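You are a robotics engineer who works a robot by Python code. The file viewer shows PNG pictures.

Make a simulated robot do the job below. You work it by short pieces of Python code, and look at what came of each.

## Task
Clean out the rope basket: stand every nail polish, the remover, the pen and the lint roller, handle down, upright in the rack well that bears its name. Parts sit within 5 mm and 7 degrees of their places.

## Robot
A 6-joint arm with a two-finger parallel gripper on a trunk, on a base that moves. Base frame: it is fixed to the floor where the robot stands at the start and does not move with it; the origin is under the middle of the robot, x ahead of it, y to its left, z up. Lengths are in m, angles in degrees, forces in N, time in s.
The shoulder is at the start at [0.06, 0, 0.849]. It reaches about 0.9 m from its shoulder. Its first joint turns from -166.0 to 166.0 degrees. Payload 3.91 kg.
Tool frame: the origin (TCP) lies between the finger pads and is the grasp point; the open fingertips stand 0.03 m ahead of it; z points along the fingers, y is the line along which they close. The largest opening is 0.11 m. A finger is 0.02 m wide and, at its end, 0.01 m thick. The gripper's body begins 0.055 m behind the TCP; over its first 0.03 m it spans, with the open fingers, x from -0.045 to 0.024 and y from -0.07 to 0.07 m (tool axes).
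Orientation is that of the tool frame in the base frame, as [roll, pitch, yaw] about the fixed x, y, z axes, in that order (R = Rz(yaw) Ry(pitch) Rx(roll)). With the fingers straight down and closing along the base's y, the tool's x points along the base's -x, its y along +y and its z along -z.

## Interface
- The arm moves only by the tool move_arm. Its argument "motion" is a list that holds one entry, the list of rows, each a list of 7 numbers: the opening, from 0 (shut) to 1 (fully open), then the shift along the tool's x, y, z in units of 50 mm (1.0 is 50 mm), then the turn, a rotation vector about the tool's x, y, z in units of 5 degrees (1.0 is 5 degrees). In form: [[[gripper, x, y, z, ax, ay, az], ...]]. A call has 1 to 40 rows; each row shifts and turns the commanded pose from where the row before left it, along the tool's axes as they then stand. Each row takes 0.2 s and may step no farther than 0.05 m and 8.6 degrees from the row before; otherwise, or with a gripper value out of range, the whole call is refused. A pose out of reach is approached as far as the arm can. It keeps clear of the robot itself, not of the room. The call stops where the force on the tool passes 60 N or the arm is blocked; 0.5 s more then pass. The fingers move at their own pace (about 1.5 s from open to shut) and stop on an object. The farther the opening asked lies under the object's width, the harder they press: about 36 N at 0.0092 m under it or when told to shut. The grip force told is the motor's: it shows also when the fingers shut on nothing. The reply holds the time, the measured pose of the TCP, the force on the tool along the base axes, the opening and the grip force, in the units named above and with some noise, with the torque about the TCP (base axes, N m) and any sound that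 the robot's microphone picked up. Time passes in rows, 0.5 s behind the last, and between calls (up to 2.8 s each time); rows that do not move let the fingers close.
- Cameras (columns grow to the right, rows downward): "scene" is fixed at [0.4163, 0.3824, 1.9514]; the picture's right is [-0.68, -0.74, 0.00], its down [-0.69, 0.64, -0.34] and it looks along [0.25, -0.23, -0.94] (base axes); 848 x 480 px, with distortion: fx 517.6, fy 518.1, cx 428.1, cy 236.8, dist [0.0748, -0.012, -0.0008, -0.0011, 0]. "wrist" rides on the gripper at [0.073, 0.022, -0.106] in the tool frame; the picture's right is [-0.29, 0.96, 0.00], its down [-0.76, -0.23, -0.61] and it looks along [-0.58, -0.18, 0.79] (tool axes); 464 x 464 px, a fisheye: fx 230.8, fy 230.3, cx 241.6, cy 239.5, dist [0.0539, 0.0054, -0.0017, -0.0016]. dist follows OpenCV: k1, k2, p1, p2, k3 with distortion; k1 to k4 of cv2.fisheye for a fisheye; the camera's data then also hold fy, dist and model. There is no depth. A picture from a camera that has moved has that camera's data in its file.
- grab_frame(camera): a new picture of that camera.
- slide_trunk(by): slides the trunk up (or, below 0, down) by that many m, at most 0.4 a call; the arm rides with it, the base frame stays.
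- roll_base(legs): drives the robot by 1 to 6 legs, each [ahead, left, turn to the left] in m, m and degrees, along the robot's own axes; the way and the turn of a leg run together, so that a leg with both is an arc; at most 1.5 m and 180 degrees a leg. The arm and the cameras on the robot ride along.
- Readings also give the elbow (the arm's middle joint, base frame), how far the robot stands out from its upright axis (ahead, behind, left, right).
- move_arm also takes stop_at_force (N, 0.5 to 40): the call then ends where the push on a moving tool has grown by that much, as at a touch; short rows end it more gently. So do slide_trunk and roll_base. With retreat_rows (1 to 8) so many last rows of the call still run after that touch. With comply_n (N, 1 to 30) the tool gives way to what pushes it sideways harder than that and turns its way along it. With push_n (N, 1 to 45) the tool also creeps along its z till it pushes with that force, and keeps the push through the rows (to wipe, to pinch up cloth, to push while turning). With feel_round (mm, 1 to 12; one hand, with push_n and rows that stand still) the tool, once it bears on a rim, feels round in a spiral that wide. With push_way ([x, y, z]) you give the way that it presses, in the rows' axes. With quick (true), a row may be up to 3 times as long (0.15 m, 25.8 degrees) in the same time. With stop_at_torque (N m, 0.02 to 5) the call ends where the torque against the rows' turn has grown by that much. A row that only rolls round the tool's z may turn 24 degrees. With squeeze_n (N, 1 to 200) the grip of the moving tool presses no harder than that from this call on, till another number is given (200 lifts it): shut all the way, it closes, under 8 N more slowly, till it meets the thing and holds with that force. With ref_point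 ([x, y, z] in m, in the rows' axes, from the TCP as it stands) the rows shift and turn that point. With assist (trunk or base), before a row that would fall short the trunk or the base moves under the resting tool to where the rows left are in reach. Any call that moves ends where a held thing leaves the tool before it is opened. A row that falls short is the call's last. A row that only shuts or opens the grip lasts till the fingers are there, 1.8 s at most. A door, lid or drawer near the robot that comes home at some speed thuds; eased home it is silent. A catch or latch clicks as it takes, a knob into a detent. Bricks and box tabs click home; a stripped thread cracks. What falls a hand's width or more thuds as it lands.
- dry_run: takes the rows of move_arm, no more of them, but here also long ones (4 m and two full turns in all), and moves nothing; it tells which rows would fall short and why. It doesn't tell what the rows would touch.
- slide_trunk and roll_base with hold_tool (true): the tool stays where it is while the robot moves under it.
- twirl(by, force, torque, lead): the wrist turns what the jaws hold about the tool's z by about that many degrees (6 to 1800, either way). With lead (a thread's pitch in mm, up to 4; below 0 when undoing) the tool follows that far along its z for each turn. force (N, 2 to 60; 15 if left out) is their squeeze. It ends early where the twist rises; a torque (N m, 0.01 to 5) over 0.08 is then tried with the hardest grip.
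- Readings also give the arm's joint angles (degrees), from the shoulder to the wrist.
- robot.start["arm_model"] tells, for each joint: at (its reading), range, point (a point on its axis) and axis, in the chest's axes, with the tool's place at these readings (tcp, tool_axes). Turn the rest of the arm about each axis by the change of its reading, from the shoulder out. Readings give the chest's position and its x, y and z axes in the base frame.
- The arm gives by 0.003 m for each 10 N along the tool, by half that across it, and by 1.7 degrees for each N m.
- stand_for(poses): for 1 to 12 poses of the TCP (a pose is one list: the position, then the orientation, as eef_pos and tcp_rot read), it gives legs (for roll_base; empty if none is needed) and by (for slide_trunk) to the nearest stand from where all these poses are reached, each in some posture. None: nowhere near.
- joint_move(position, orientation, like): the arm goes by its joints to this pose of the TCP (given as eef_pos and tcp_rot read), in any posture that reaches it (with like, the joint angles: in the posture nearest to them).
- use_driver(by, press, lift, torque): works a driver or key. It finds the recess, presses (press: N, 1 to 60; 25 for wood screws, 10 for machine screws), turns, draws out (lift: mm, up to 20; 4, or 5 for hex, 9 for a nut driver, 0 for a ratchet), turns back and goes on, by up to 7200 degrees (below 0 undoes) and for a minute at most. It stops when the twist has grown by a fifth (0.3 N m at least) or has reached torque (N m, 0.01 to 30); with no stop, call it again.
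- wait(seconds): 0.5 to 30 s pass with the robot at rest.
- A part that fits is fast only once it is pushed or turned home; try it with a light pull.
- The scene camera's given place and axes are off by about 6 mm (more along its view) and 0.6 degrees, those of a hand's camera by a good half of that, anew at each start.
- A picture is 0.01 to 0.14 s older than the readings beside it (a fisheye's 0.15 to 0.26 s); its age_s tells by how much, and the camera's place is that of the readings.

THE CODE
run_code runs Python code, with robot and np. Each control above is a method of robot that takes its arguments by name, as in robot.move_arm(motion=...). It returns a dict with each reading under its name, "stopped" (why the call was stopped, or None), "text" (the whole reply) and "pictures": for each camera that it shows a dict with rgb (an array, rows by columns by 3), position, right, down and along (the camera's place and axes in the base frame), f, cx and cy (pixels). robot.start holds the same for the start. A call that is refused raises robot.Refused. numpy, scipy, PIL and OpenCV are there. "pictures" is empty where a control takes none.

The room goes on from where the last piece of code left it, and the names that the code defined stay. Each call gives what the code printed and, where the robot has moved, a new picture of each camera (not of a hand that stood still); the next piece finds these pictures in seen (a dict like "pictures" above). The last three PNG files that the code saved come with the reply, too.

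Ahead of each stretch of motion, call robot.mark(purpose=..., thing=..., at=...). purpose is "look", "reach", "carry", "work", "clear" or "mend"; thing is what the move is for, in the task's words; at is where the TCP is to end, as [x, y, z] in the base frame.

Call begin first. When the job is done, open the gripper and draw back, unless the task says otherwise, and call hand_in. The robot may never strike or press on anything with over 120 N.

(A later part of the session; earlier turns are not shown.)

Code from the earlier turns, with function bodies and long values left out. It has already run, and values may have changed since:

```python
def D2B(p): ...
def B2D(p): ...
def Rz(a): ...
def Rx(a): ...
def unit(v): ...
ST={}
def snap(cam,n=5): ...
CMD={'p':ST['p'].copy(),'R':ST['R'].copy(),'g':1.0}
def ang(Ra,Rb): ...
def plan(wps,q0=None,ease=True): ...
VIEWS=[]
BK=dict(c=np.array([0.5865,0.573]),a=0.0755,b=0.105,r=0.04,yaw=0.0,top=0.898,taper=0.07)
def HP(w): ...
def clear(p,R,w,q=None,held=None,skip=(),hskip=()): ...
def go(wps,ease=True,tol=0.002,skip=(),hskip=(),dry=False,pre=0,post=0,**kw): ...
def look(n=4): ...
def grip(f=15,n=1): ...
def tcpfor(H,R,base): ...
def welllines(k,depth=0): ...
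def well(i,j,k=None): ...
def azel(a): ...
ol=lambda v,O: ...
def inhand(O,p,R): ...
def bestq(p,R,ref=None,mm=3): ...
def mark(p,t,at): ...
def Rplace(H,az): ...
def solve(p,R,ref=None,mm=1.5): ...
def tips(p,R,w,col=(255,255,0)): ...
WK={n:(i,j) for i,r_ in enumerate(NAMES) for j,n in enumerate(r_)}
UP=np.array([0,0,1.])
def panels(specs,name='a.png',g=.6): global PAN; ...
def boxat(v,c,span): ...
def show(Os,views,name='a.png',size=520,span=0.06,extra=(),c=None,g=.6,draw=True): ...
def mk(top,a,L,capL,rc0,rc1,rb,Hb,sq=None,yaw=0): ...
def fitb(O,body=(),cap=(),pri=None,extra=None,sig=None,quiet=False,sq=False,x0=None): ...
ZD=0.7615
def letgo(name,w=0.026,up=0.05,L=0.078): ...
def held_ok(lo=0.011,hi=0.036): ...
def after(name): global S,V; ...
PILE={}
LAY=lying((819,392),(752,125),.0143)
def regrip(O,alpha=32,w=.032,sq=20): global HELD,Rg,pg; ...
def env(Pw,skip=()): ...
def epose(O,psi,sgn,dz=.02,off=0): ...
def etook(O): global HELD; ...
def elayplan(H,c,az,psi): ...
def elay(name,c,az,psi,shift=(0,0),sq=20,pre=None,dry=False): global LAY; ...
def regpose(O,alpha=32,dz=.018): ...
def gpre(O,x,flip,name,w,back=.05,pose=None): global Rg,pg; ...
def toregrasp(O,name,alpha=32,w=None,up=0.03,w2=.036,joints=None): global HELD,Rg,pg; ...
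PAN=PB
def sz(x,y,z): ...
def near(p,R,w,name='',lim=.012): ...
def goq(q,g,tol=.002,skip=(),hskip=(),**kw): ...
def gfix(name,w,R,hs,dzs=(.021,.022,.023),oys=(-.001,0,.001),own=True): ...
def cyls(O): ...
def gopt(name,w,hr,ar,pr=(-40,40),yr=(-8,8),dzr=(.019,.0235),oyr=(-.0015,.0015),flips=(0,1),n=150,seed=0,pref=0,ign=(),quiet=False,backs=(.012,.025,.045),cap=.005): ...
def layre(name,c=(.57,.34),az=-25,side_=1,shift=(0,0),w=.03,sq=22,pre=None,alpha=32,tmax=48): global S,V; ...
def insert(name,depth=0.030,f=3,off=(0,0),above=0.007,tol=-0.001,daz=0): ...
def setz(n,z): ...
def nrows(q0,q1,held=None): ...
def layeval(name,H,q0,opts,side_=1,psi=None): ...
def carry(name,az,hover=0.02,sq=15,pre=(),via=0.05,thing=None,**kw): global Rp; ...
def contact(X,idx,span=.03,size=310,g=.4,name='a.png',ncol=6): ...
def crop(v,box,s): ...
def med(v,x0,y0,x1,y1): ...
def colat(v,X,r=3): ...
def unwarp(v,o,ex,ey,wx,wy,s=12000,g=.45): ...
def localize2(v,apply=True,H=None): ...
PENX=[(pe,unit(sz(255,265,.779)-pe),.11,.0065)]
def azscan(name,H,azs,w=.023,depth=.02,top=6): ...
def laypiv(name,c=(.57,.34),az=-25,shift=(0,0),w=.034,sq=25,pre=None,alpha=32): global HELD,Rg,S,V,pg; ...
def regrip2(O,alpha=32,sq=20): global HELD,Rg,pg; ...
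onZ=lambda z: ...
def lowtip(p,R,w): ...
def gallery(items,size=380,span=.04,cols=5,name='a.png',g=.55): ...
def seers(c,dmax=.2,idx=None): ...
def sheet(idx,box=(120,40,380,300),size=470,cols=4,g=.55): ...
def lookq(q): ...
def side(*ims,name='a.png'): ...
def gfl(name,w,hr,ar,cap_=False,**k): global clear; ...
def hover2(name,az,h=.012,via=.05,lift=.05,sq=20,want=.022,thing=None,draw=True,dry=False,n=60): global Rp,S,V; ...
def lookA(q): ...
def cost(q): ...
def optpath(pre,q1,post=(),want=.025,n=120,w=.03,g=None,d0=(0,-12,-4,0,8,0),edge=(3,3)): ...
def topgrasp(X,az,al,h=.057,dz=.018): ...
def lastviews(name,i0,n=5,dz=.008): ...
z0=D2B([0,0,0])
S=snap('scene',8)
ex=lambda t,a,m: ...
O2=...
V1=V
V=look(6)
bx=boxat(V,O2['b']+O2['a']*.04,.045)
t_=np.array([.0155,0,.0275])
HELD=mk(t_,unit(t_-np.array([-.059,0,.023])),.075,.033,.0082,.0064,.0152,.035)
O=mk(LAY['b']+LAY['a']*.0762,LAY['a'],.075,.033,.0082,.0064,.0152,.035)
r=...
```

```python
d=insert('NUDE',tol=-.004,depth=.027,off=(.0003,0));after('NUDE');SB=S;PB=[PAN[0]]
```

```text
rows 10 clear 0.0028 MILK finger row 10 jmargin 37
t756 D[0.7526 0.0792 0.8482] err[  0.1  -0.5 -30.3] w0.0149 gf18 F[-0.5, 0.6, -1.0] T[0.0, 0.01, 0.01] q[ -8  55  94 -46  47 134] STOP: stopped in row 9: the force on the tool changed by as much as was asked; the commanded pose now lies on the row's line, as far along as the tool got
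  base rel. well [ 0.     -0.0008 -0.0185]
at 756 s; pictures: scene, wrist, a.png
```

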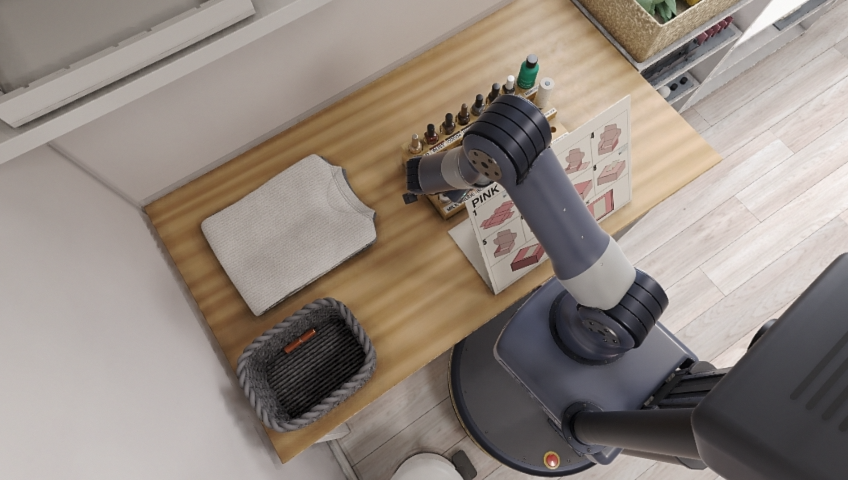

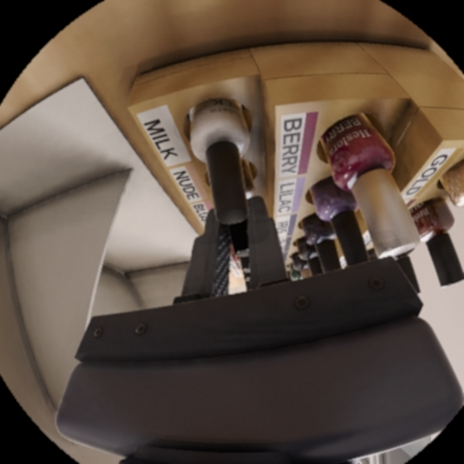

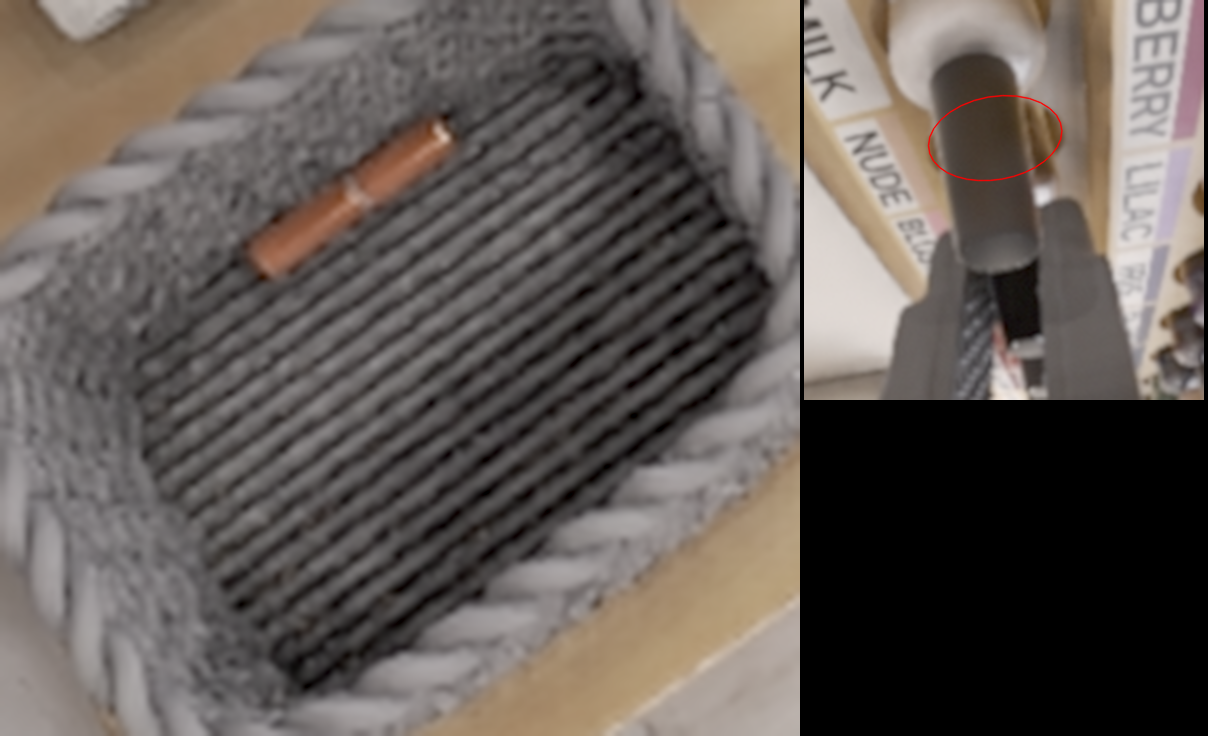

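```python
c=D2B([.6555,.578,.777]);o=[(d,i) for d,i in seers(c,.2) if i>=94];print([(round(float(d),2),i) for d,i in o])
gallery([(i,VIEWS[i],c) for d,i in o[:12]],span=.055,size=470,cols=4,g=.5)
```

```text
[(0.14, 139), (0.15, 95), (0.16, 140), (0.16, 141), (0.16, 138), (0.18, 99), (0.18, 104), (0.19, 94)]
at 756 s; pictures: a.png
```

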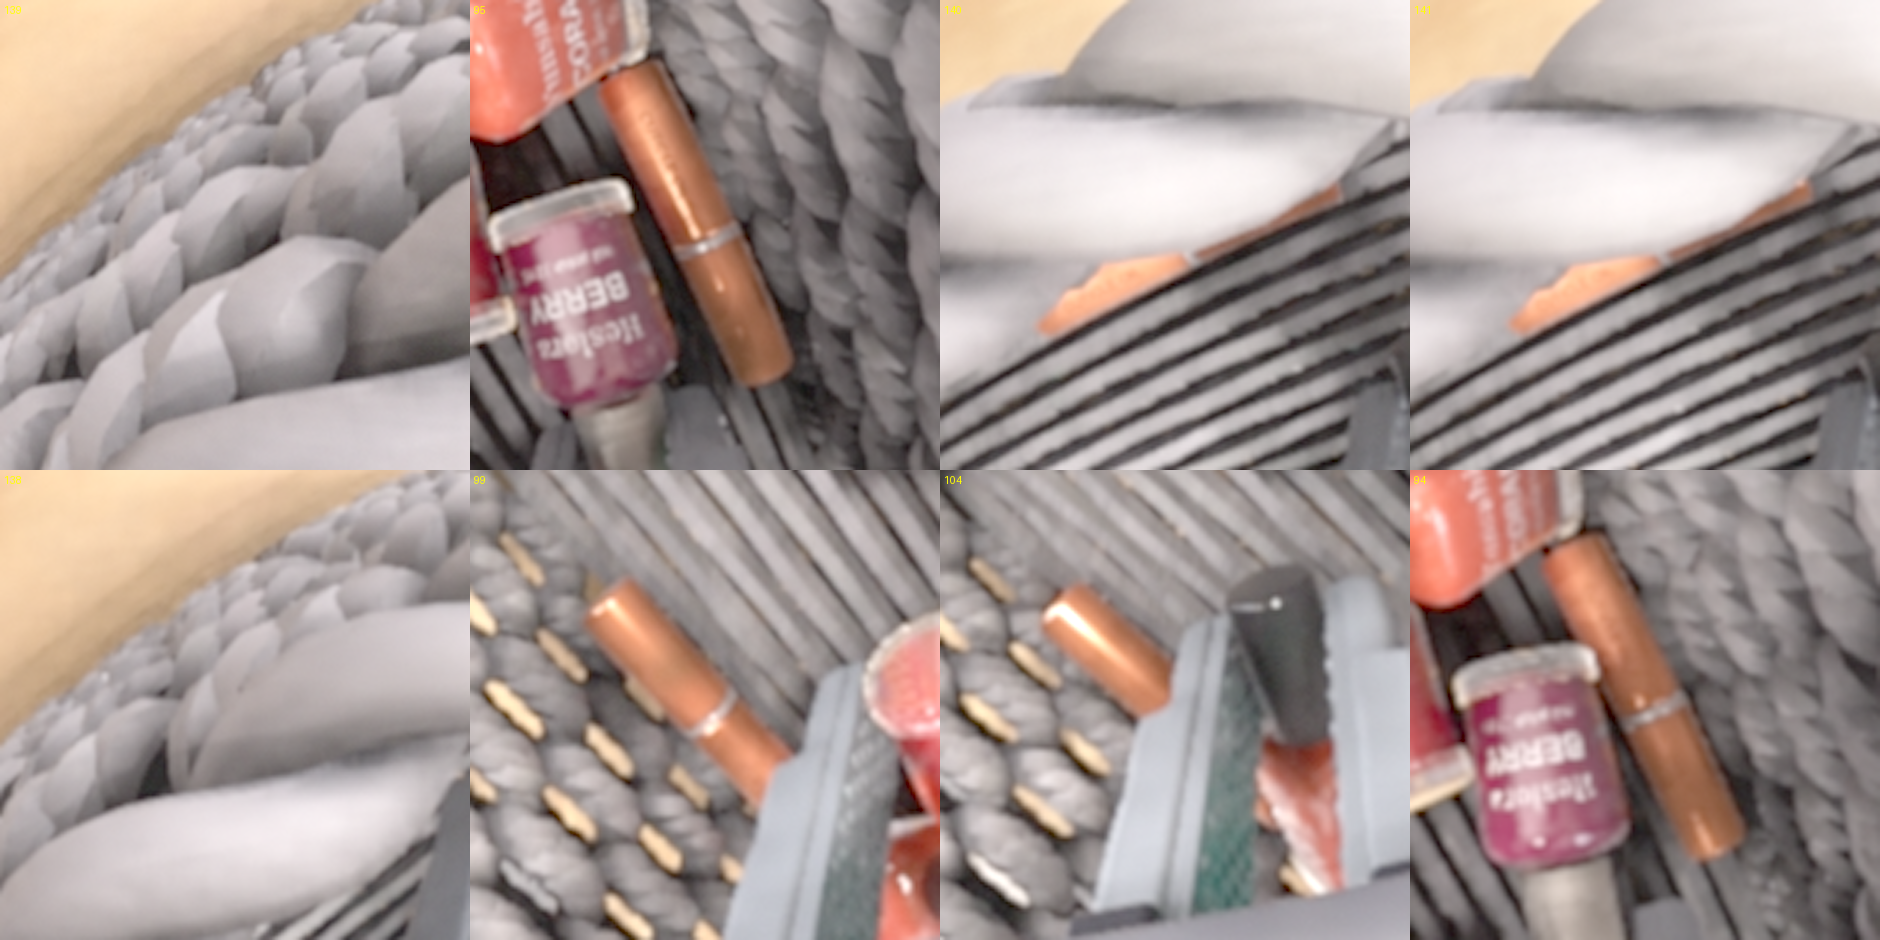

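```python
SB=snap('scene',12)
def mkpen(b,a,L,r): return dict(b=b,a=a,L=L,prof=[(0,r),(L*.53,r),(L*.55,r),(L,r)],sq=None)
pb,pt=sz(257,262,.777),sz(450,130,.777);PEN=mkpen(pb,unit(pt-pb),np.linalg.norm(pt-pb),.0065);print(B2D(pb),B2D(pt),PEN['L'])
show([PEN],[VIEWS[95],VIEWS[94],SB],size=630,span=.055,draw=False)
```

```text
[0.6559 0.616  0.777 ] [0.6575 0.539  0.777 ] 0.07710234145516479
at 756 s; pictures: a.png
```

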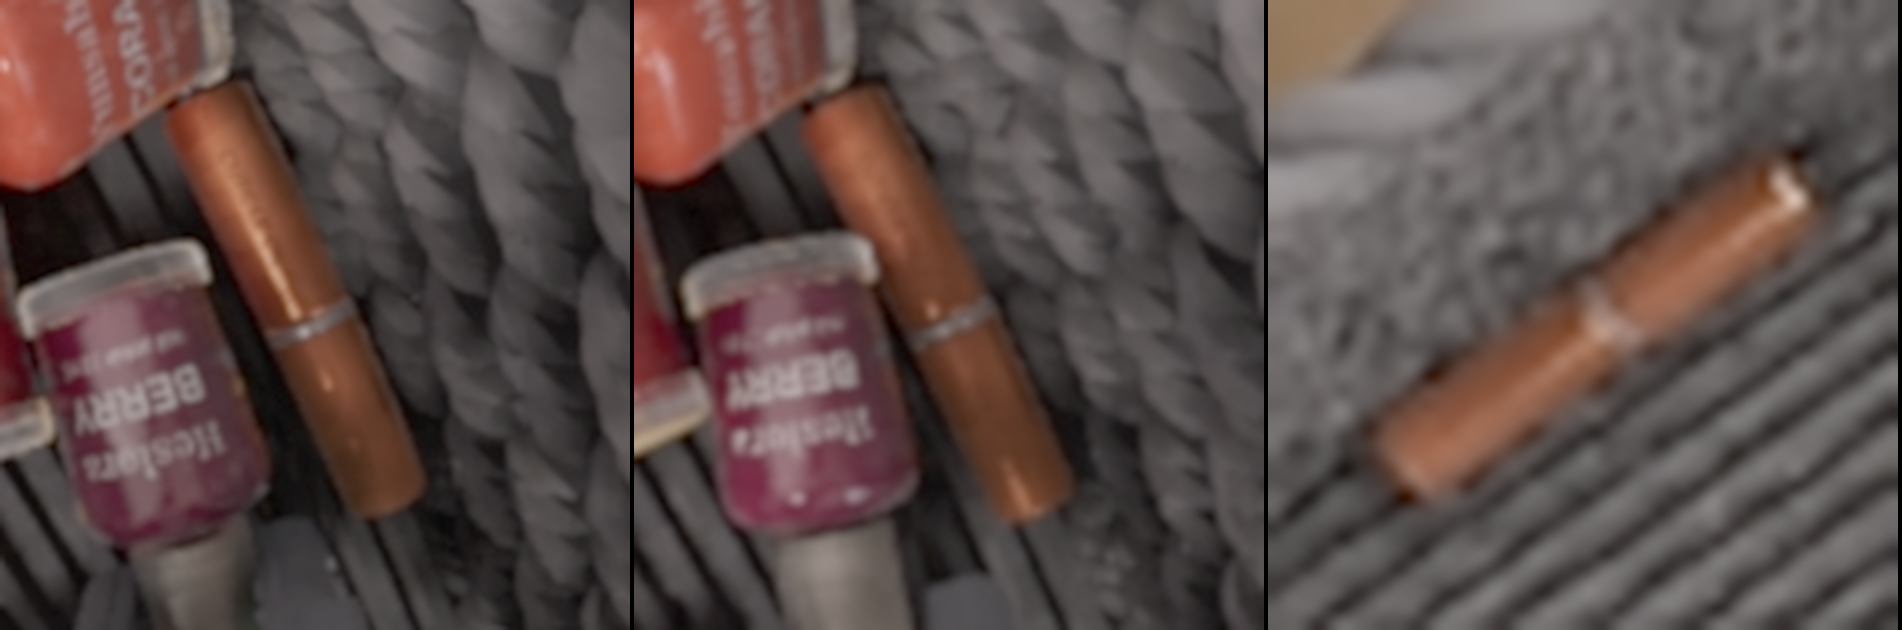

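```python
PP=dict(L=(.077,.003),capL=(.034,.001),rc0=(.0068,.001),rc1=(.0068,.001),rb=(.0068,.001),Hb=(.042,.001))
fl=lambda t,a,m:np.array([(t[2]-a[2]*.04-.7700-m['rb'])/.001,a[2]/.02,(m['rb']-m['rc0'])/.0003])
P1=fitb(PEN,body=[(165,125),(215,230),(265,330),(250,88),(300,190),(350,295),(205,92),(805,122),(850,220),(900,320),(885,90),(940,195),(988,290),(845,93)],cap=[(305,415),(343,500),(385,380),(424,470),(385,519),(410,507),(950,420),(993,505),(1030,380),(1071,480),(1030,523),(1058,510)],pri=PP,extra=fl,sig=(.006,.1))
PP2=dict(L=(P1['L'],.0005),capL=(.034,.001),rc0=(P1['rc0'] if 'rc0' in P1 else P1['prof'][2][1],.0003),rc1=(P1['prof'][3][1],.0003),rb=(P1['prof'][0][1],.0003),Hb=(.042,.001))
P2=fitb(P1,body=[(1375,435),(1470,365),(1560,300),(1440,502),(1530,435),(1610,375),(1395,478)],cap=[(1660,228),(1755,160),(1700,308),(1805,235),(1808,175)],pri=PP2,extra=fl,sig=(.006,.1))
show([P2],[VIEWS[95],VIEWS[94],SB],size=630,span=.055)
```

```text
top [0.6572 0.5416 0.7768] base [0.6539 0.6176 0.777 ] +- [0.4 0.4 1.3] az/el [-88.  -0.] {'L': np.float64(76.1), 'capL': np.float64(34.0), 'rc0': np.float64(7.5), 'rc1': np.float64(7.4), 'rb': np.float64(7.5), 'Hb': np.float64(42.0)} res [ 0.2  1.2  1.  -1.1 -1.  -0.4  0.8 -1.5 -1.8 -1.3  1.4  1.6  1.8 -0.   1.2  1.6 -1.  -0.2 -0.5 -1.1 -1.1 -1.5  1.6  0.4  0.7  0.9]
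  top [0.658  0.5393 0.7775] base [0.6541 0.6155 0.7775] +- [0.6 0.6 1.2] az/el [-87.   0.] {'L': np.float64(76.3), 'capL': np.float64(34.0), 'rc0': np.float64(7.5), 'rc1': np.float64(7.4), 'rb': np.float64(7.5), 'Hb': np.float64(42.0)} res [ 0.4 -0.1 -0.1  0.3  0.  -0.3  0.5 -0.1 -0.2 -0.5  0.1  0.9]
at 756 s; pictures: a.png
```

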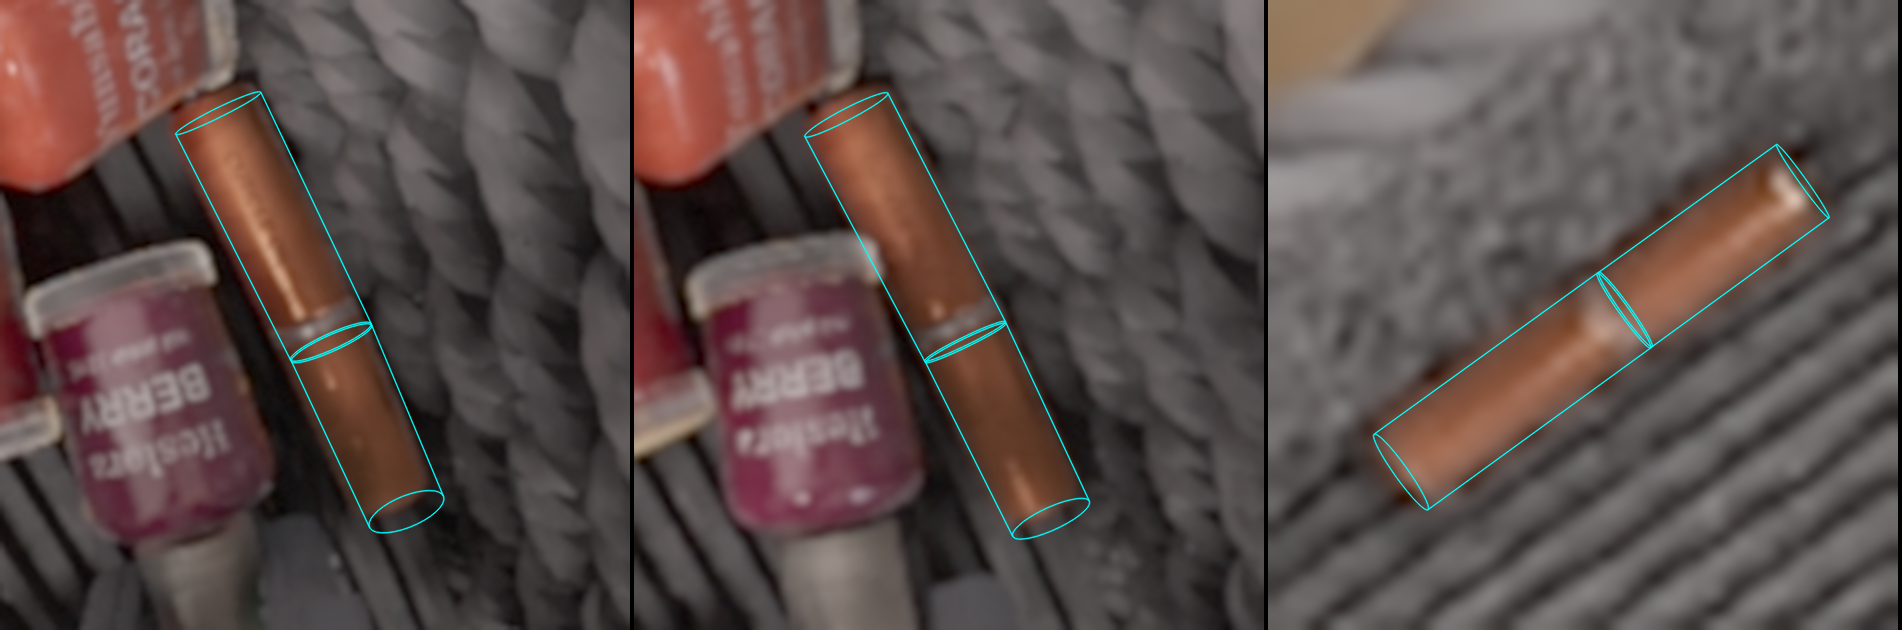

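```python
PEN=mkpen(P2['b'],P2['a'],.076,.0073);PILE['PEN']=PEN;PENX.clear();BK['c']=np.array([.5875,.5735])
for sgn in (1,-1):
  for psi in range(-40,41,5):
    for off in (-.004,-.002,0,.002,.004):
        p,R=epose(PEN,psi,sgn,.0,off);w=.090
        low=lowtip(p,R,w);dz=(.7712-low)/(-R[2,2]);p=p-R[:,2]*dz
        q=bestq(p,R,mm=2)
        if q is None: continue
        c=min(clear(p,R,w,q,None,('desk',)),clear(p-R[:,2]*.02,R,w,None,None,('desk',)),clear(p-R[:,2]*.05,R,w,None,None,('desk',)))
        if c[0]>.0005: print(sgn,psi,off,'dz %.4f'%dz,'%.4f %s %s'%c,np.round(q))
wl=well(0,7); show([],[VIEWS[133],VIEWS[134],VIEWS[6]],c=wl,span=.025,size=600,extra=welllines((0,7))); print(B2D(wl))
```

```text
[ 0.7515 -0.2149  0.7945]
at 756 s; pictures: a.png
```

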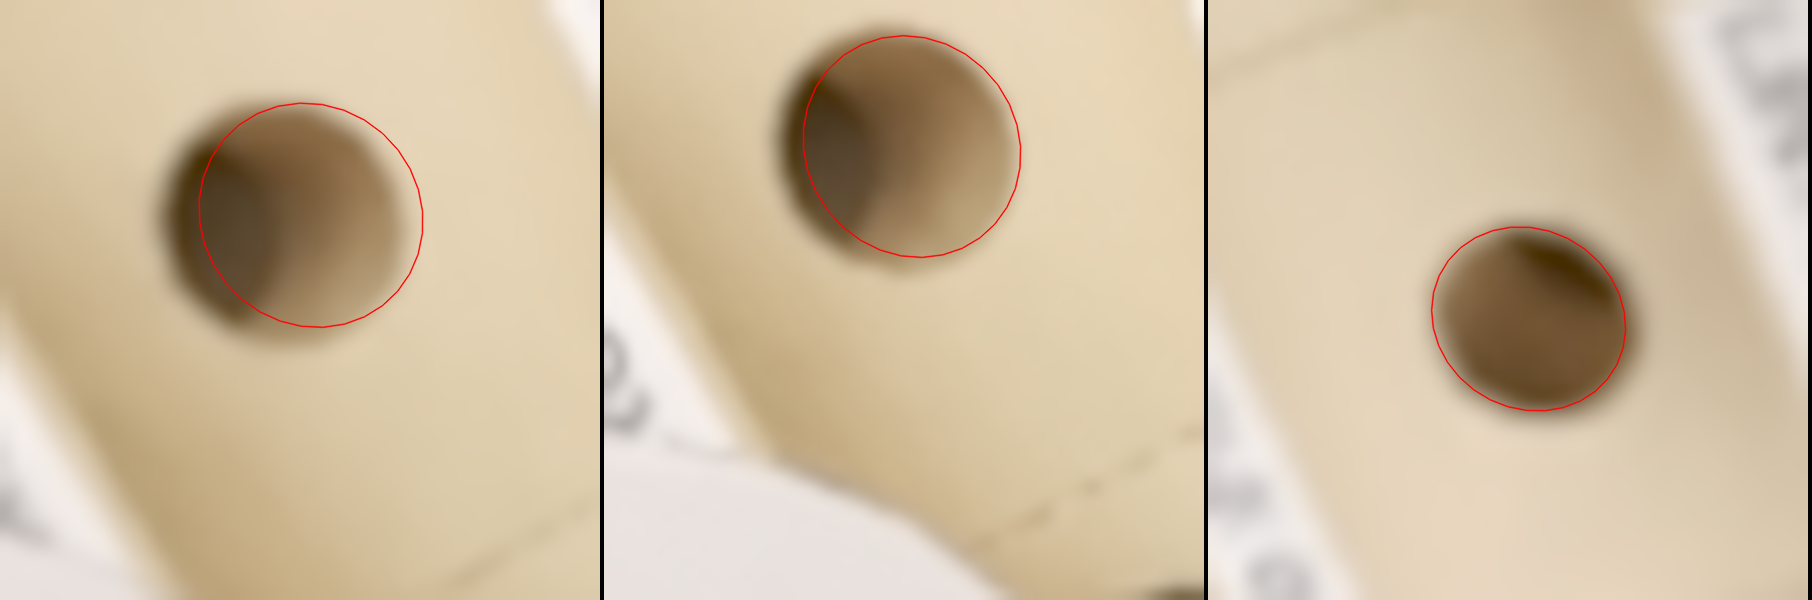

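```python
def parts(p,R,w):
    Pn,lb=HP(w);Xw=Pn[:,:3]@R.T+p;dd=env(Xw)['basket']-Pn[:,3];lb=np.array(lb);return {L_:round(float(dd[lb==L_].min())*1e3,1) for L_ in ('finger','carrier','body','flange','cam')}
for sgn in (1,-1):
  for psi in (-40,-30,-20,-10,10,20,30,40):
        p,R=epose(PEN,psi,sgn,.0,0);w=.090
        if B2D(R[:,2]+z0)[0]<0: continue
        s=np.sign(B2D(R[:,0]+z0)[0]);p=p-R[:,0]*s*.003
        low=lowtip(p,R,w);dz=(.7712-low)/(-R[2,2]);p=p-R[:,2]*dz;q=bestq(p,R,mm=2)
        print(sgn,psi,'cam side',s,'dz %.4f'%dz,parts(p,R,w),None if q is None else np.round(q))
```

```text
1 10 cam side 1.0 dz 0.0255 {'finger': -4.6, 'carrier': 9.1, 'body': -1.2, 'flange': 23.3, 'cam': 24.8} [ -52.   71.   56.  -11.   48. -115.]
1 20 cam side 1.0 dz 0.0273 {'finger': -3.8, 'carrier': 24.4, 'body': 14.9, 'flange': 41.0, 'cam': 22.0} [ -56.   70.   61.  -27.   42. -100.]
1 30 cam side 1.0 dz 0.0291 {'finger': -2.3, 'carrier': 39.4, 'body': 27.6, 'flange': 30.8, 'cam': 28.9} [-59.  70.  65. -45.  40. -82.]
1 40 cam side 1.0 dz 0.0310 {'finger': -0.3, 'carrier': 42.3, 'body': 9.6, 'flange': 1.2, 'cam': 43.0} [-62.  72.  68. -62.  42. -64.]
-1 10 cam side -1.0 dz 0.0255 {'finger': -4.6, 'carrier': 7.1, 'body': -18.6, 'flange': 23.3, 'cam': 18.3} [-52.  71.  56. -11.  48.  65.]
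-1 20 cam side -1.0 dz 0.0273 {'finger': -3.8, 'carrier': 22.6, 'body': -4.7, 'flange': 41.0, 'cam': -5.6} [-56.  70.  61. -27.  42.  80.]
-1 30 cam side -1.0 dz 0.0291 {'finger': -2.3, 'carrier': 37.7, 'body': 12.9, 'flange': 30.8, 'cam': -23.3} [-59.  70.  65. -45.  40.  98.]
-1 40 cam side -1.0 dz 0.0310 {'finger': -0.3, 'carrier': 42.2, 'body': 25.9, 'flange': 1.2, 'cam': -28.7} [-62.  72.  68. -62.  42. 116.]
at 756 s; pictures: none, as the robot has not moved
```

```python
def penpose(P,psi=15,off=.004,low=.7705,w=.09):
    p,R=epose(P,psi,1,0,0);p=p-R[:,0]*off;return p-R[:,2]*((low-lowtip(p,R,w))/(-R[2,2])),R
pg,Rg=penpose(PEN);H=inhand(PEN,pg,Rg);print(np.round(H['b'],4),parts(pg,Rg,.09),parts(pg-Rg[:,2]*.045,Rg,.09))
r=letgo('NUDE',w=.021,L=.075)
r=gpre(PEN,None,None,'pen',.094,back=.045,pose=(pg,Rg))
V=look(6);show([PEN],[V,SB],size=850,span=.07,extra=tips(pg,Rg,.094))
```

```text
[ 0.004 -0.038  0.026] {'finger': -3.4, 'carrier': 17.6, 'body': 7.6, 'flange': 32.1, 'cam': 21.3} {'finger': 9.1, 'carrier': 34.7, 'body': 28.1, 'flange': 71.1, 'cam': 61.2}
  rows 5 clear 0.0065 rack finger row 1
t757 D[0.7505 0.0932 0.9186] err[-0.2  0.9 -0.8] w0.0209 gf0 F[0.1, 0.3, 0.1] T[0.04, 0.0, 0.02] q[-10  45  94 -40  54 127]
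  via [0.6025 0.5759 0.93  ] (0.015605824182868017, 'basket', 'finger')
  rows 38 clear 0.0090 basket finger row 38 jmargin 47
t766 D[0.6353 0.5768 0.8429] err[ 1.5  0.1 -2.1] w0.0938 gf0 F[-0.4, 0.2, -0.4] T[-0.01, 0.04, 0.01] q[ -55   65   62  -18   47 -108]
at 765 s; pictures: scene, wrist, a.png
```

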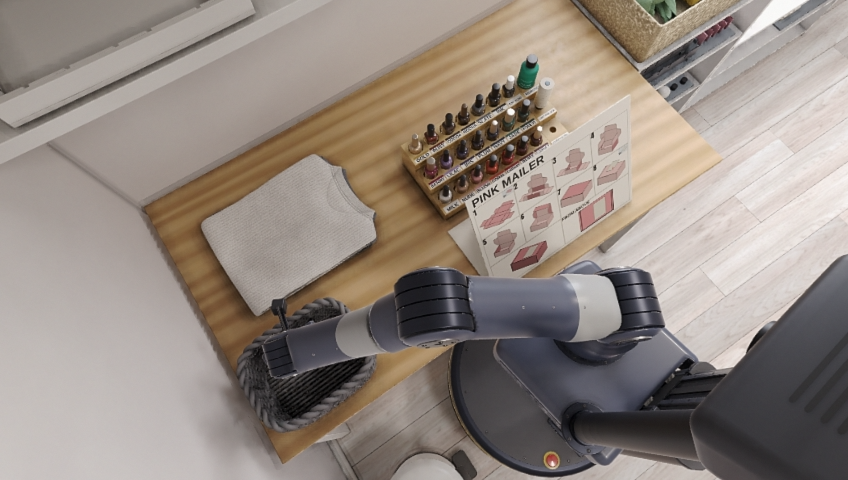

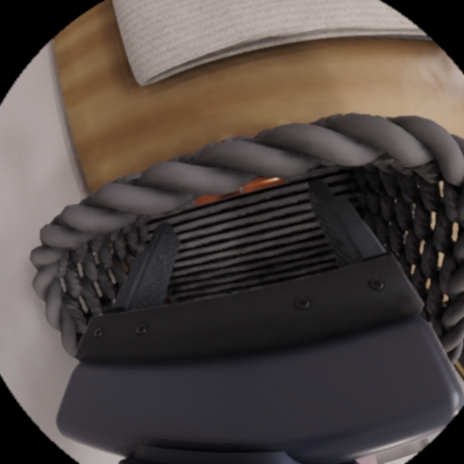

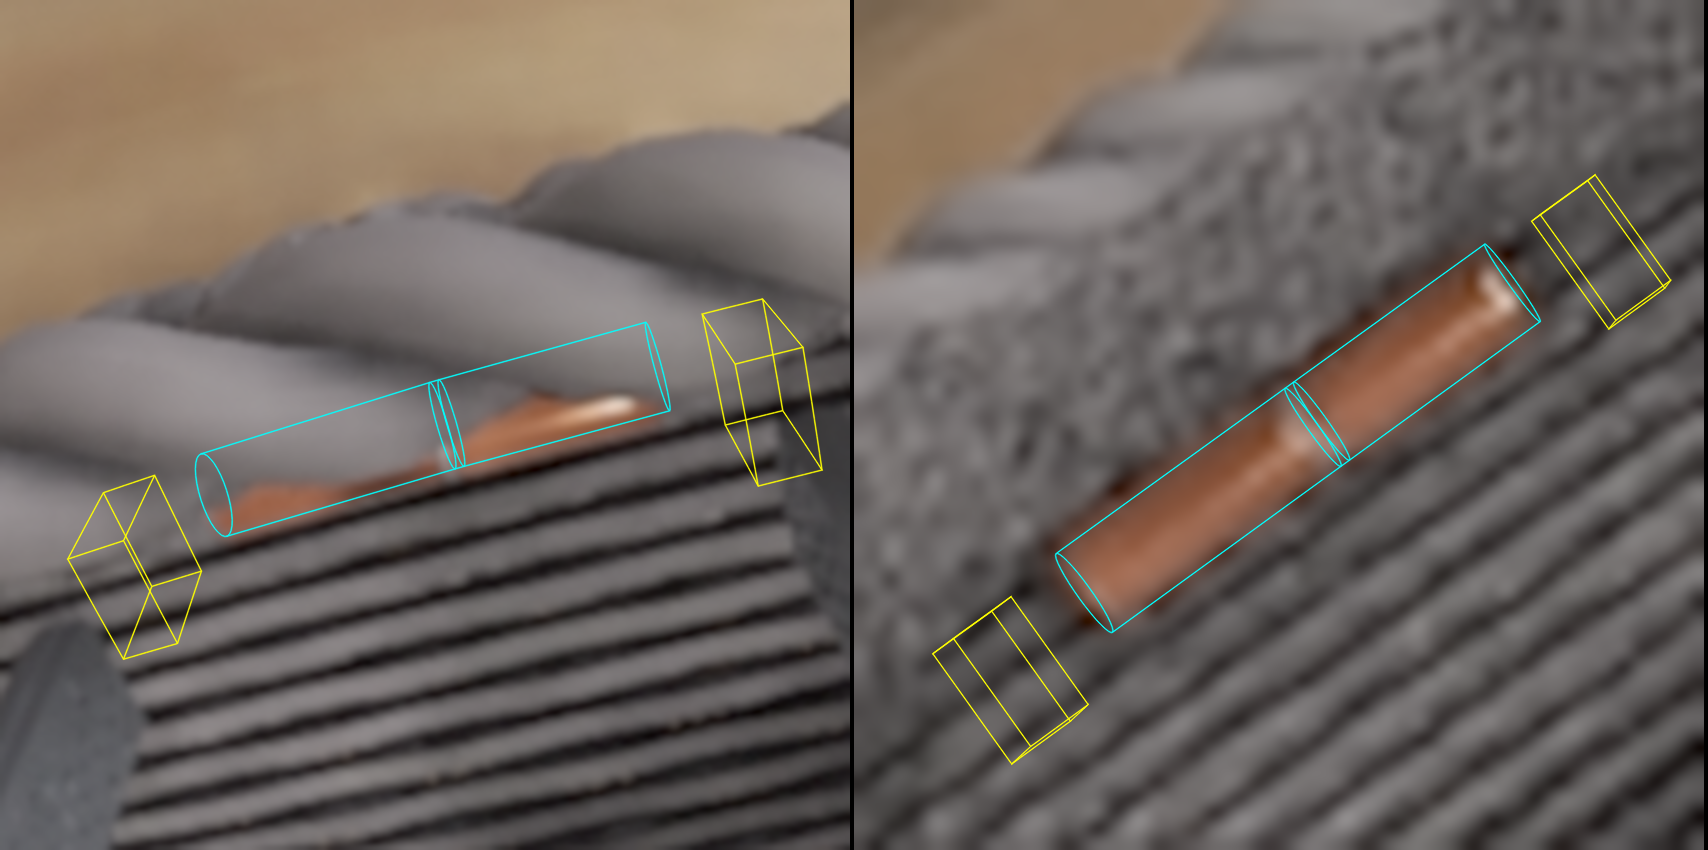

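```python
mid=PEN['b']+PEN['a']*.038;a2=Rz(-1.3)@PEN['a'];Pq=mkpen(mid-a2*.038,a2,.076,.0073);print(azel(PEN['a']),azel(a2))
pg,Rg=penpose(Pq,low=.7700);mark('reach','pen',pg)
r=go([dict(p=pg-Rg[:,2]*.02-Rg[:,0]*.001,R=Rg,g=.087/.11,v=.012),dict(p=pg,v=.005)],tol=-.006,stop_at_force=3)
H=inhand(PEN,CMD['p'],CMD['R']);print('left %.4f'%((pg-CMD['p'])@Rg[:,2]),'low %.4f'%lowtip(CMD['p'],CMD['R'],.087),np.round(H['b'],4),np.round(H['b']+H['a']*.076,4))
```

```text
(np.float64(-87.09443225378295), np.float64(0.022834211291467663)) (np.float64(-88.39443225378295), np.float64(0.022834211291467663))
  rows 9 clear -0.0024 basket finger row 9 jmargin 47
t768 D[0.646  0.5782 0.801 ] err[ 0.5  0.8 -0.1] w0.0868 gf0 F[-0.4, 0.2, 0.3] T[0.01, 0.0, -0.03] q[ -54   71   59  -19   44 -106]
left -0.0001 low 0.7700 [ 0.003  -0.0377  0.0252] [0.0047 0.0383 0.0256]
at 768 s; pictures: scene, wrist
```

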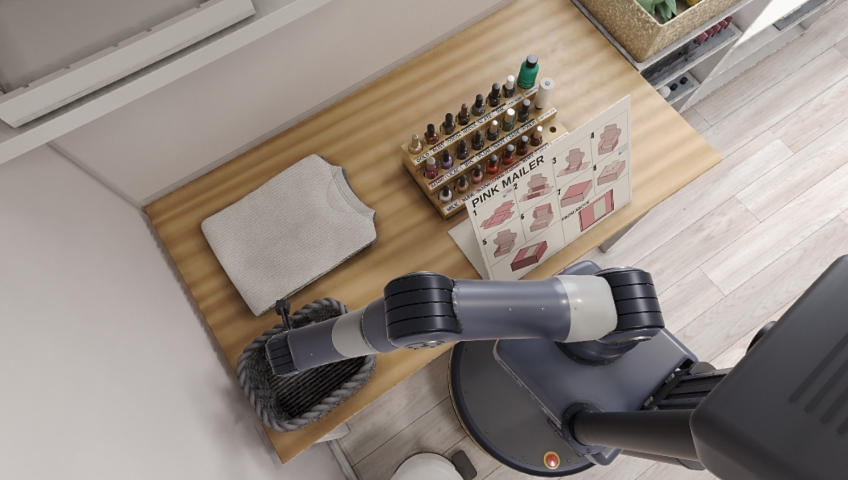

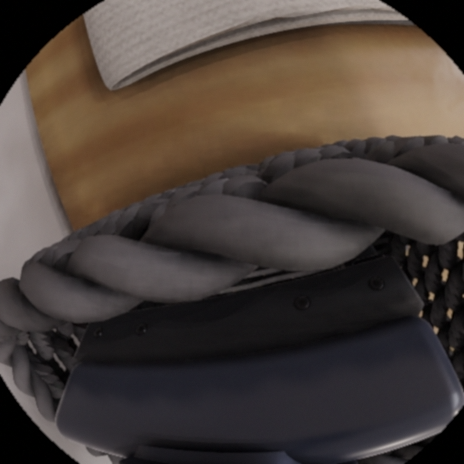

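```python
r=grip(10); print(etook(PEN),HELD['b'])
```

```text
t773 D[0.6457 0.578  0.8014] err[0.  0.4 0.4] w0.0746 gf9 F[0.8, 0.8, 0.5] T[0.03, 0.01, -0.01] q[ -54   71   59  -19   44 -106] mean force: [0.01, 0.04, -0.1]
True [ 0.0038 -0.038   0.0255]
at 774 s; pictures: scene, wrist
```

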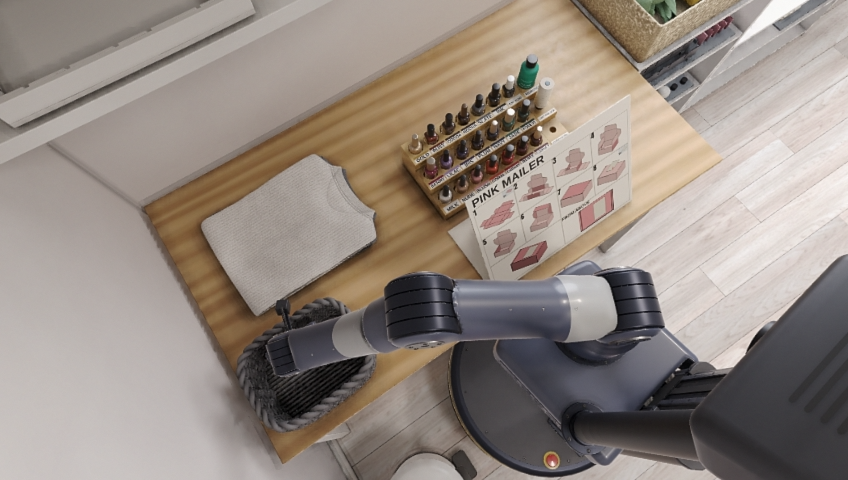

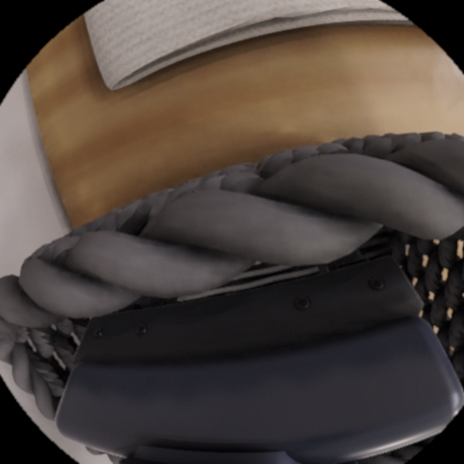

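```python
PILE.pop('PEN');HELD=dict(mkpen(np.array([.0038,-.0375,.0255]),np.array([0,1.,0]),.075,.0073));q0=solve(CMD['p']+UP*.13,CMD['R'],ST['q'])
for c,az in (((.57,.34),-25),((.60,.33),-25),((.60,.33),-10),((.62,.36),-40)):
  for psi in (0,15):
    try:
        p,R,O1=elayplan(HELD,c,az,psi);q1=solve(p+UP*.04,R,q0);p2,R2=regpose(O1,32);q2=solve(p2,R2,q1)
        print(c,az,psi,np.round(q1),'%.3f %s %s'%clear(p,R,.09,solve(p,R,q1),None,('desk',)),np.round(q2),'%.3f %s %s'%clear(p2,R2,.03,q2,None,('desk',)),'rows',nrows(q0,q1,HELD),nrows(q1,q2),ang(R,R2).round())
    except ValueError as e: print(c,az,psi,'fail')
```

```text
(0.57, 0.34) -25 0 [-42.  47. 109.   0.  24. 166.] 0.024 basket cam [-16.  75.  80.  42.  76.  19.] 0.040 card arm rows 39 17 104.0
  transit short by -0.015574097244662544
(0.57, 0.34) -25 15 [-40.  46. 119.  83.   4.  80.] 0.062 basket cam [-16.  75.  80.  42.  76.  19.] 0.040 card arm rows 40 14 98.0
(0.6, 0.33) -25 0 [-38.  48. 106.   0.  26. 161.] 0.034 basket cam [-14.  76.  75.  39.  79.  21.] 0.027 sweater body rows 39 17 104.0
  transit short by -0.004087619389805808
(0.6, 0.33) -25 15 [-34.  46. 117.  62.   6.  96.] 0.071 card wrist [-14.  76.  75.  39.  79.  21.] 0.027 sweater body rows 39 15 98.0
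(0.6, 0.33) -10 0 [-37.  48. 107.   0.  25. 145.] 0.027 basket cam [-18.  78.  67.  30.  87.  19.] 0.028 sweater body rows 37 16 104.0
(0.6, 0.33) -10 15 [-31.  47. 116.  59.  11.  82.] 0.062 card wrist [-18.  78.  67.  30.  87.  19.] 0.028 sweater body rows 38 15 98.0
(0.62, 0.36) -40 0 fail
(0.62, 0.36) -40 15 [-39.  48. 110.   7.   7. 169.] 0.039 basket finger [-13.  75.  77.  51.  74.  25.] 0.020 sweater body rows 41 17 98.0
at 774 s; pictures: none, as the robot has not moved
```

```python
for c,az in (((.62,.33),160),((.66,.33),160),((.66,.31),180),((.68,.32),170),((.64,.30),140),((.68,.30),150),((.66,.35),-50),((.70,.38),-60)):
  for psi in (0,):
    try:
        p,R,O1=elayplan(HELD,c,az,psi);q1=solve(p+UP*.04,R,q0);p2,R2=regpose(O1,32);q2=solve(p2,R2,q1);H2=inhand(O1,p2,R2);q2b=solve(p2+UP*.05,R2,q2);n3=[]
        for hz in (-80,80):
            R3=Rplace(H2,hz);q3=solve(tcpfor(H2,R3,well(0,7)+UP*.06),R3,q2b);n3.append(len(plan([dict(q=q3,j=1,v=.046,wv=8.2)],q0=q2b)[0]))
        print(c,az,psi,np.round(q1),'%.3f %s %s'%clear(p,R,.09,solve(p,R,q1),None,('desk',)),np.round(q2),'%.3f %s %s'%min(clear(p2,R2,.03,q2,None,('desk',)),clear(p2-R2[:,2]*.03+UP*.018,R2,.03,solve(p2-R2[:,2]*.03+UP*.018,R2,q2),None,('desk',))),'rows',nrows(q0,q1,HELD),nrows(q1,q2),n3)
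    except ValueError as e: print(c,az,psi,'fail')
```

```text
(0.62, 0.33) 160 0 [-31.  50.  99.   0.  30. -31.] 0.061 basket body [-62.  71. 102. -85.  58.  -8.] 0.028 basket body rows 16 15 [30, 23]
(0.66, 0.33) 160 0 [-28.  53.  93.   0.  35. -34.] 0.031 sweater finger [-56.  71.  99. -90.  58. -11.] 0.015 basket body rows 16 15 [30, 23]
(0.66, 0.31) 180 0 [-27.  52.  94.   0.  34. -55.] 0.030 sweater finger [ -51.   72.  112. -123.   60.    5.] 0.003 chest wrist rows 14 16 [32, 27]
(0.68, 0.32) 170 0 [-26.  54.  90.   0.  36. -46.] 0.009 sweater finger [ -51.   71.  105. -108.   57.   -5.] 0.047 basket body rows 15 16 [31, 24]
  transit short by -0.002555667176827951
(0.64, 0.3) 140 0 [-26.  50. 101.   0.  30. -16.] 0.061 sweater finger [-56.  72.  94. -68.  63. -16.] -0.011 basket wrist rows 19 15 [28, 21]
  transit short by -0.0010551723847866748
(0.68, 0.3) 150 0 [-23.  52.  93.   0.  34. -29.] 0.014 sweater finger [-52.  72.  96. -83.  59. -14.] 0.005 basket wrist rows 17 15 [29, 22]
(0.66, 0.35) -50 0 fail
  transit short by -0.011258802723995862
(0.7, 0.38) -60 0 [ -34.   57.   82.    0.   41. -168.] 0.009 basket carrier [-9. 77. 73. 63. 69. 32.] -0.010 sweater body rows 14 36 [15, 22]
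at 774 s; pictures: none, as the robot has not moved
```

```python
p0=CMD['p'].copy();pre=[dict(p=p0+D2B([-.006,0,.008])-z0,v=.008),dict(p=p0+D2B([-.022,-.002,.04])-z0,v=.02),dict(p=p0+D2B([-.035,-.01,.135])-z0,v=.035,b=.8)]
r=elay('pen',(.625,.325),160,0,sq=12,pre=pre)
if held_ok(.06,.09) and abs(CMD['p'][2]-ZD)<.05:
    r=toregrasp(LAY,'pen',w=.088,w2=.03,up=.028)
    V=look(6);S=snap('scene',8);show([LAY],[V,S],size=750,span=.06)
```

```text
rows 24 clear 0.0163 desk held row 24 jmargin 48
t781 D[0.6445 0.3223 0.8097] err[ 0.8 -0.  -0.6] w0.0743 gf10 F[-0.7, 0.0, 0.3] T[0.0, -0.01, -0.01] q[-30  54  98   0  28 -32]
  rows 7 clear -0.0032 desk finger row 7 jmargin 54
t783 D[0.6437 0.3221 0.7934] err[ -0.3  -0.1 -16.7] w0.0743 gf10 F[0.6, -0.2, -0.6] T[0.01, 0.01, -0.01] q[-30  56  98   0  26 -32] STOP: stopped in row 7: the force on the tool changed by as much as was asked; the commanded pose now lies on the row's line, as far along as the tool got
  above plan by -0.0009
  rows 17 clear 0.0034 desk finger row 1
t788 D[0.5852 0.34   0.824 ] err[-0.5  0.8  2.3] w0.0461 gf0 F[-0.4, 1.0, 0.2] T[0.0, 0.0, 0.02] q[-66  66 105 -81  59 -11]
at 789 s; pictures: scene, wrist, a.png
```

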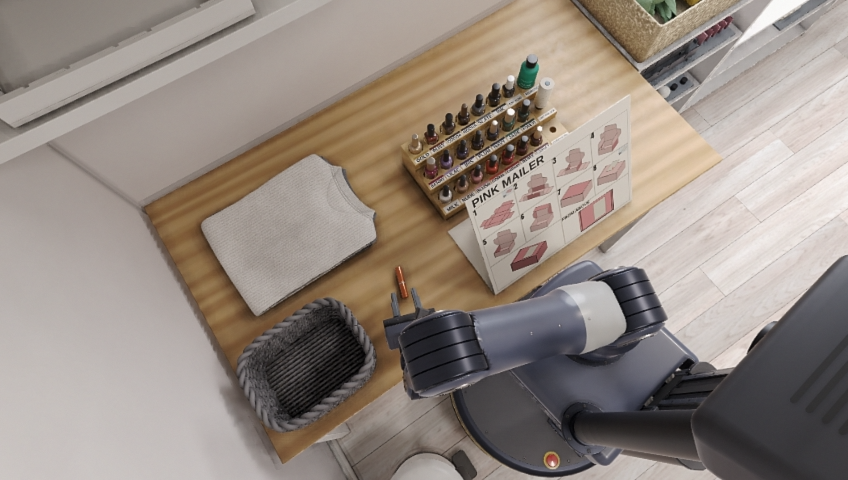

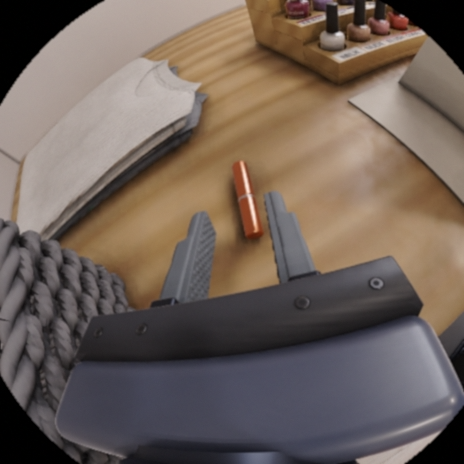

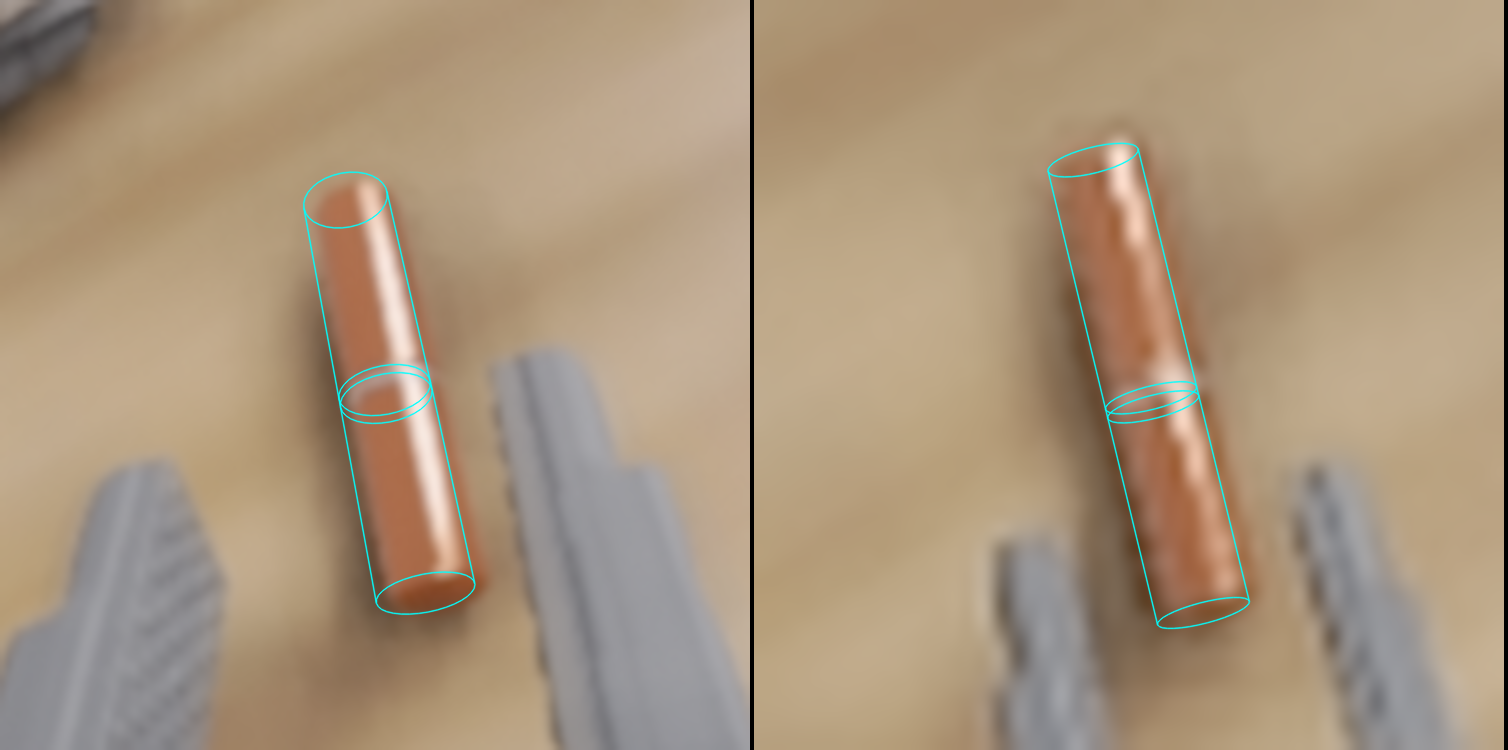

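```python
PP=dict(L=(.075,.0005),capL=(.034,.001),rc0=(.0072,.0007),rc1=(.0072,.0007),rb=(.0072,.0007),Hb=(.040,.001))
fl=lambda t,a,m:np.array([(t[2]-a[2]*.04-ZD-m['rb'])/.001,a[2]/.01,(m['rb']-m['rc0'])/.0003])
O=fitb(LAY,body=[(312,220),(328,310),(342,380),(396,200),(416,290),(435,370),(350,180),(1057,180),(1085,300),(1148,155),(1180,280),(1100,145)],cap=[(360,460),(383,585),(456,460),(484,570),(435,612),(470,598),(1128,470),(1165,610),(1225,450),(1260,590),(1212,628)],pri=PP,extra=fl,sig=(.006,.1))
show([O],[V,S],size=700,span=.06,name='b.png')
wl=well(0,7);t=np.linspace(0,2*np.pi,41);cir=lambda c,r,col:(c+r*np.c_[np.cos(t),np.sin(t),0*t],col)
show([],[VIEWS[133],VIEWS[134],VIEWS[6]],c=wl,span=.025,size=600,extra=[cir(wl,.0087,(255,0,0)),cir(wl-UP*.02,.0087,(0,255,0)),cir(wl-UP*.028,.0087,(0,255,255))])
```

```text
top [0.606  0.3302 0.7688] base [0.6767 0.3051 0.7687] +- [0.6 0.3 0.9] az/el [160.   0.] {'L': np.float64(75.1), 'capL': np.float64(34.0), 'rc0': np.float64(7.3), 'rc1': np.float64(7.4), 'rb': np.float64(7.4), 'Hb': np.float64(40.0)} res [-0.1  0.3  0.3  0.2 -0.3 -0.3 -0.8 -0.1  0.2  0.4  0.3  1.  -0.3  0.1 -0.4  0.1  0.1 -0.4  0.2 -0.2  0.6  0.5  0.7]
at 789 s; pictures: b.png, a.png
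```

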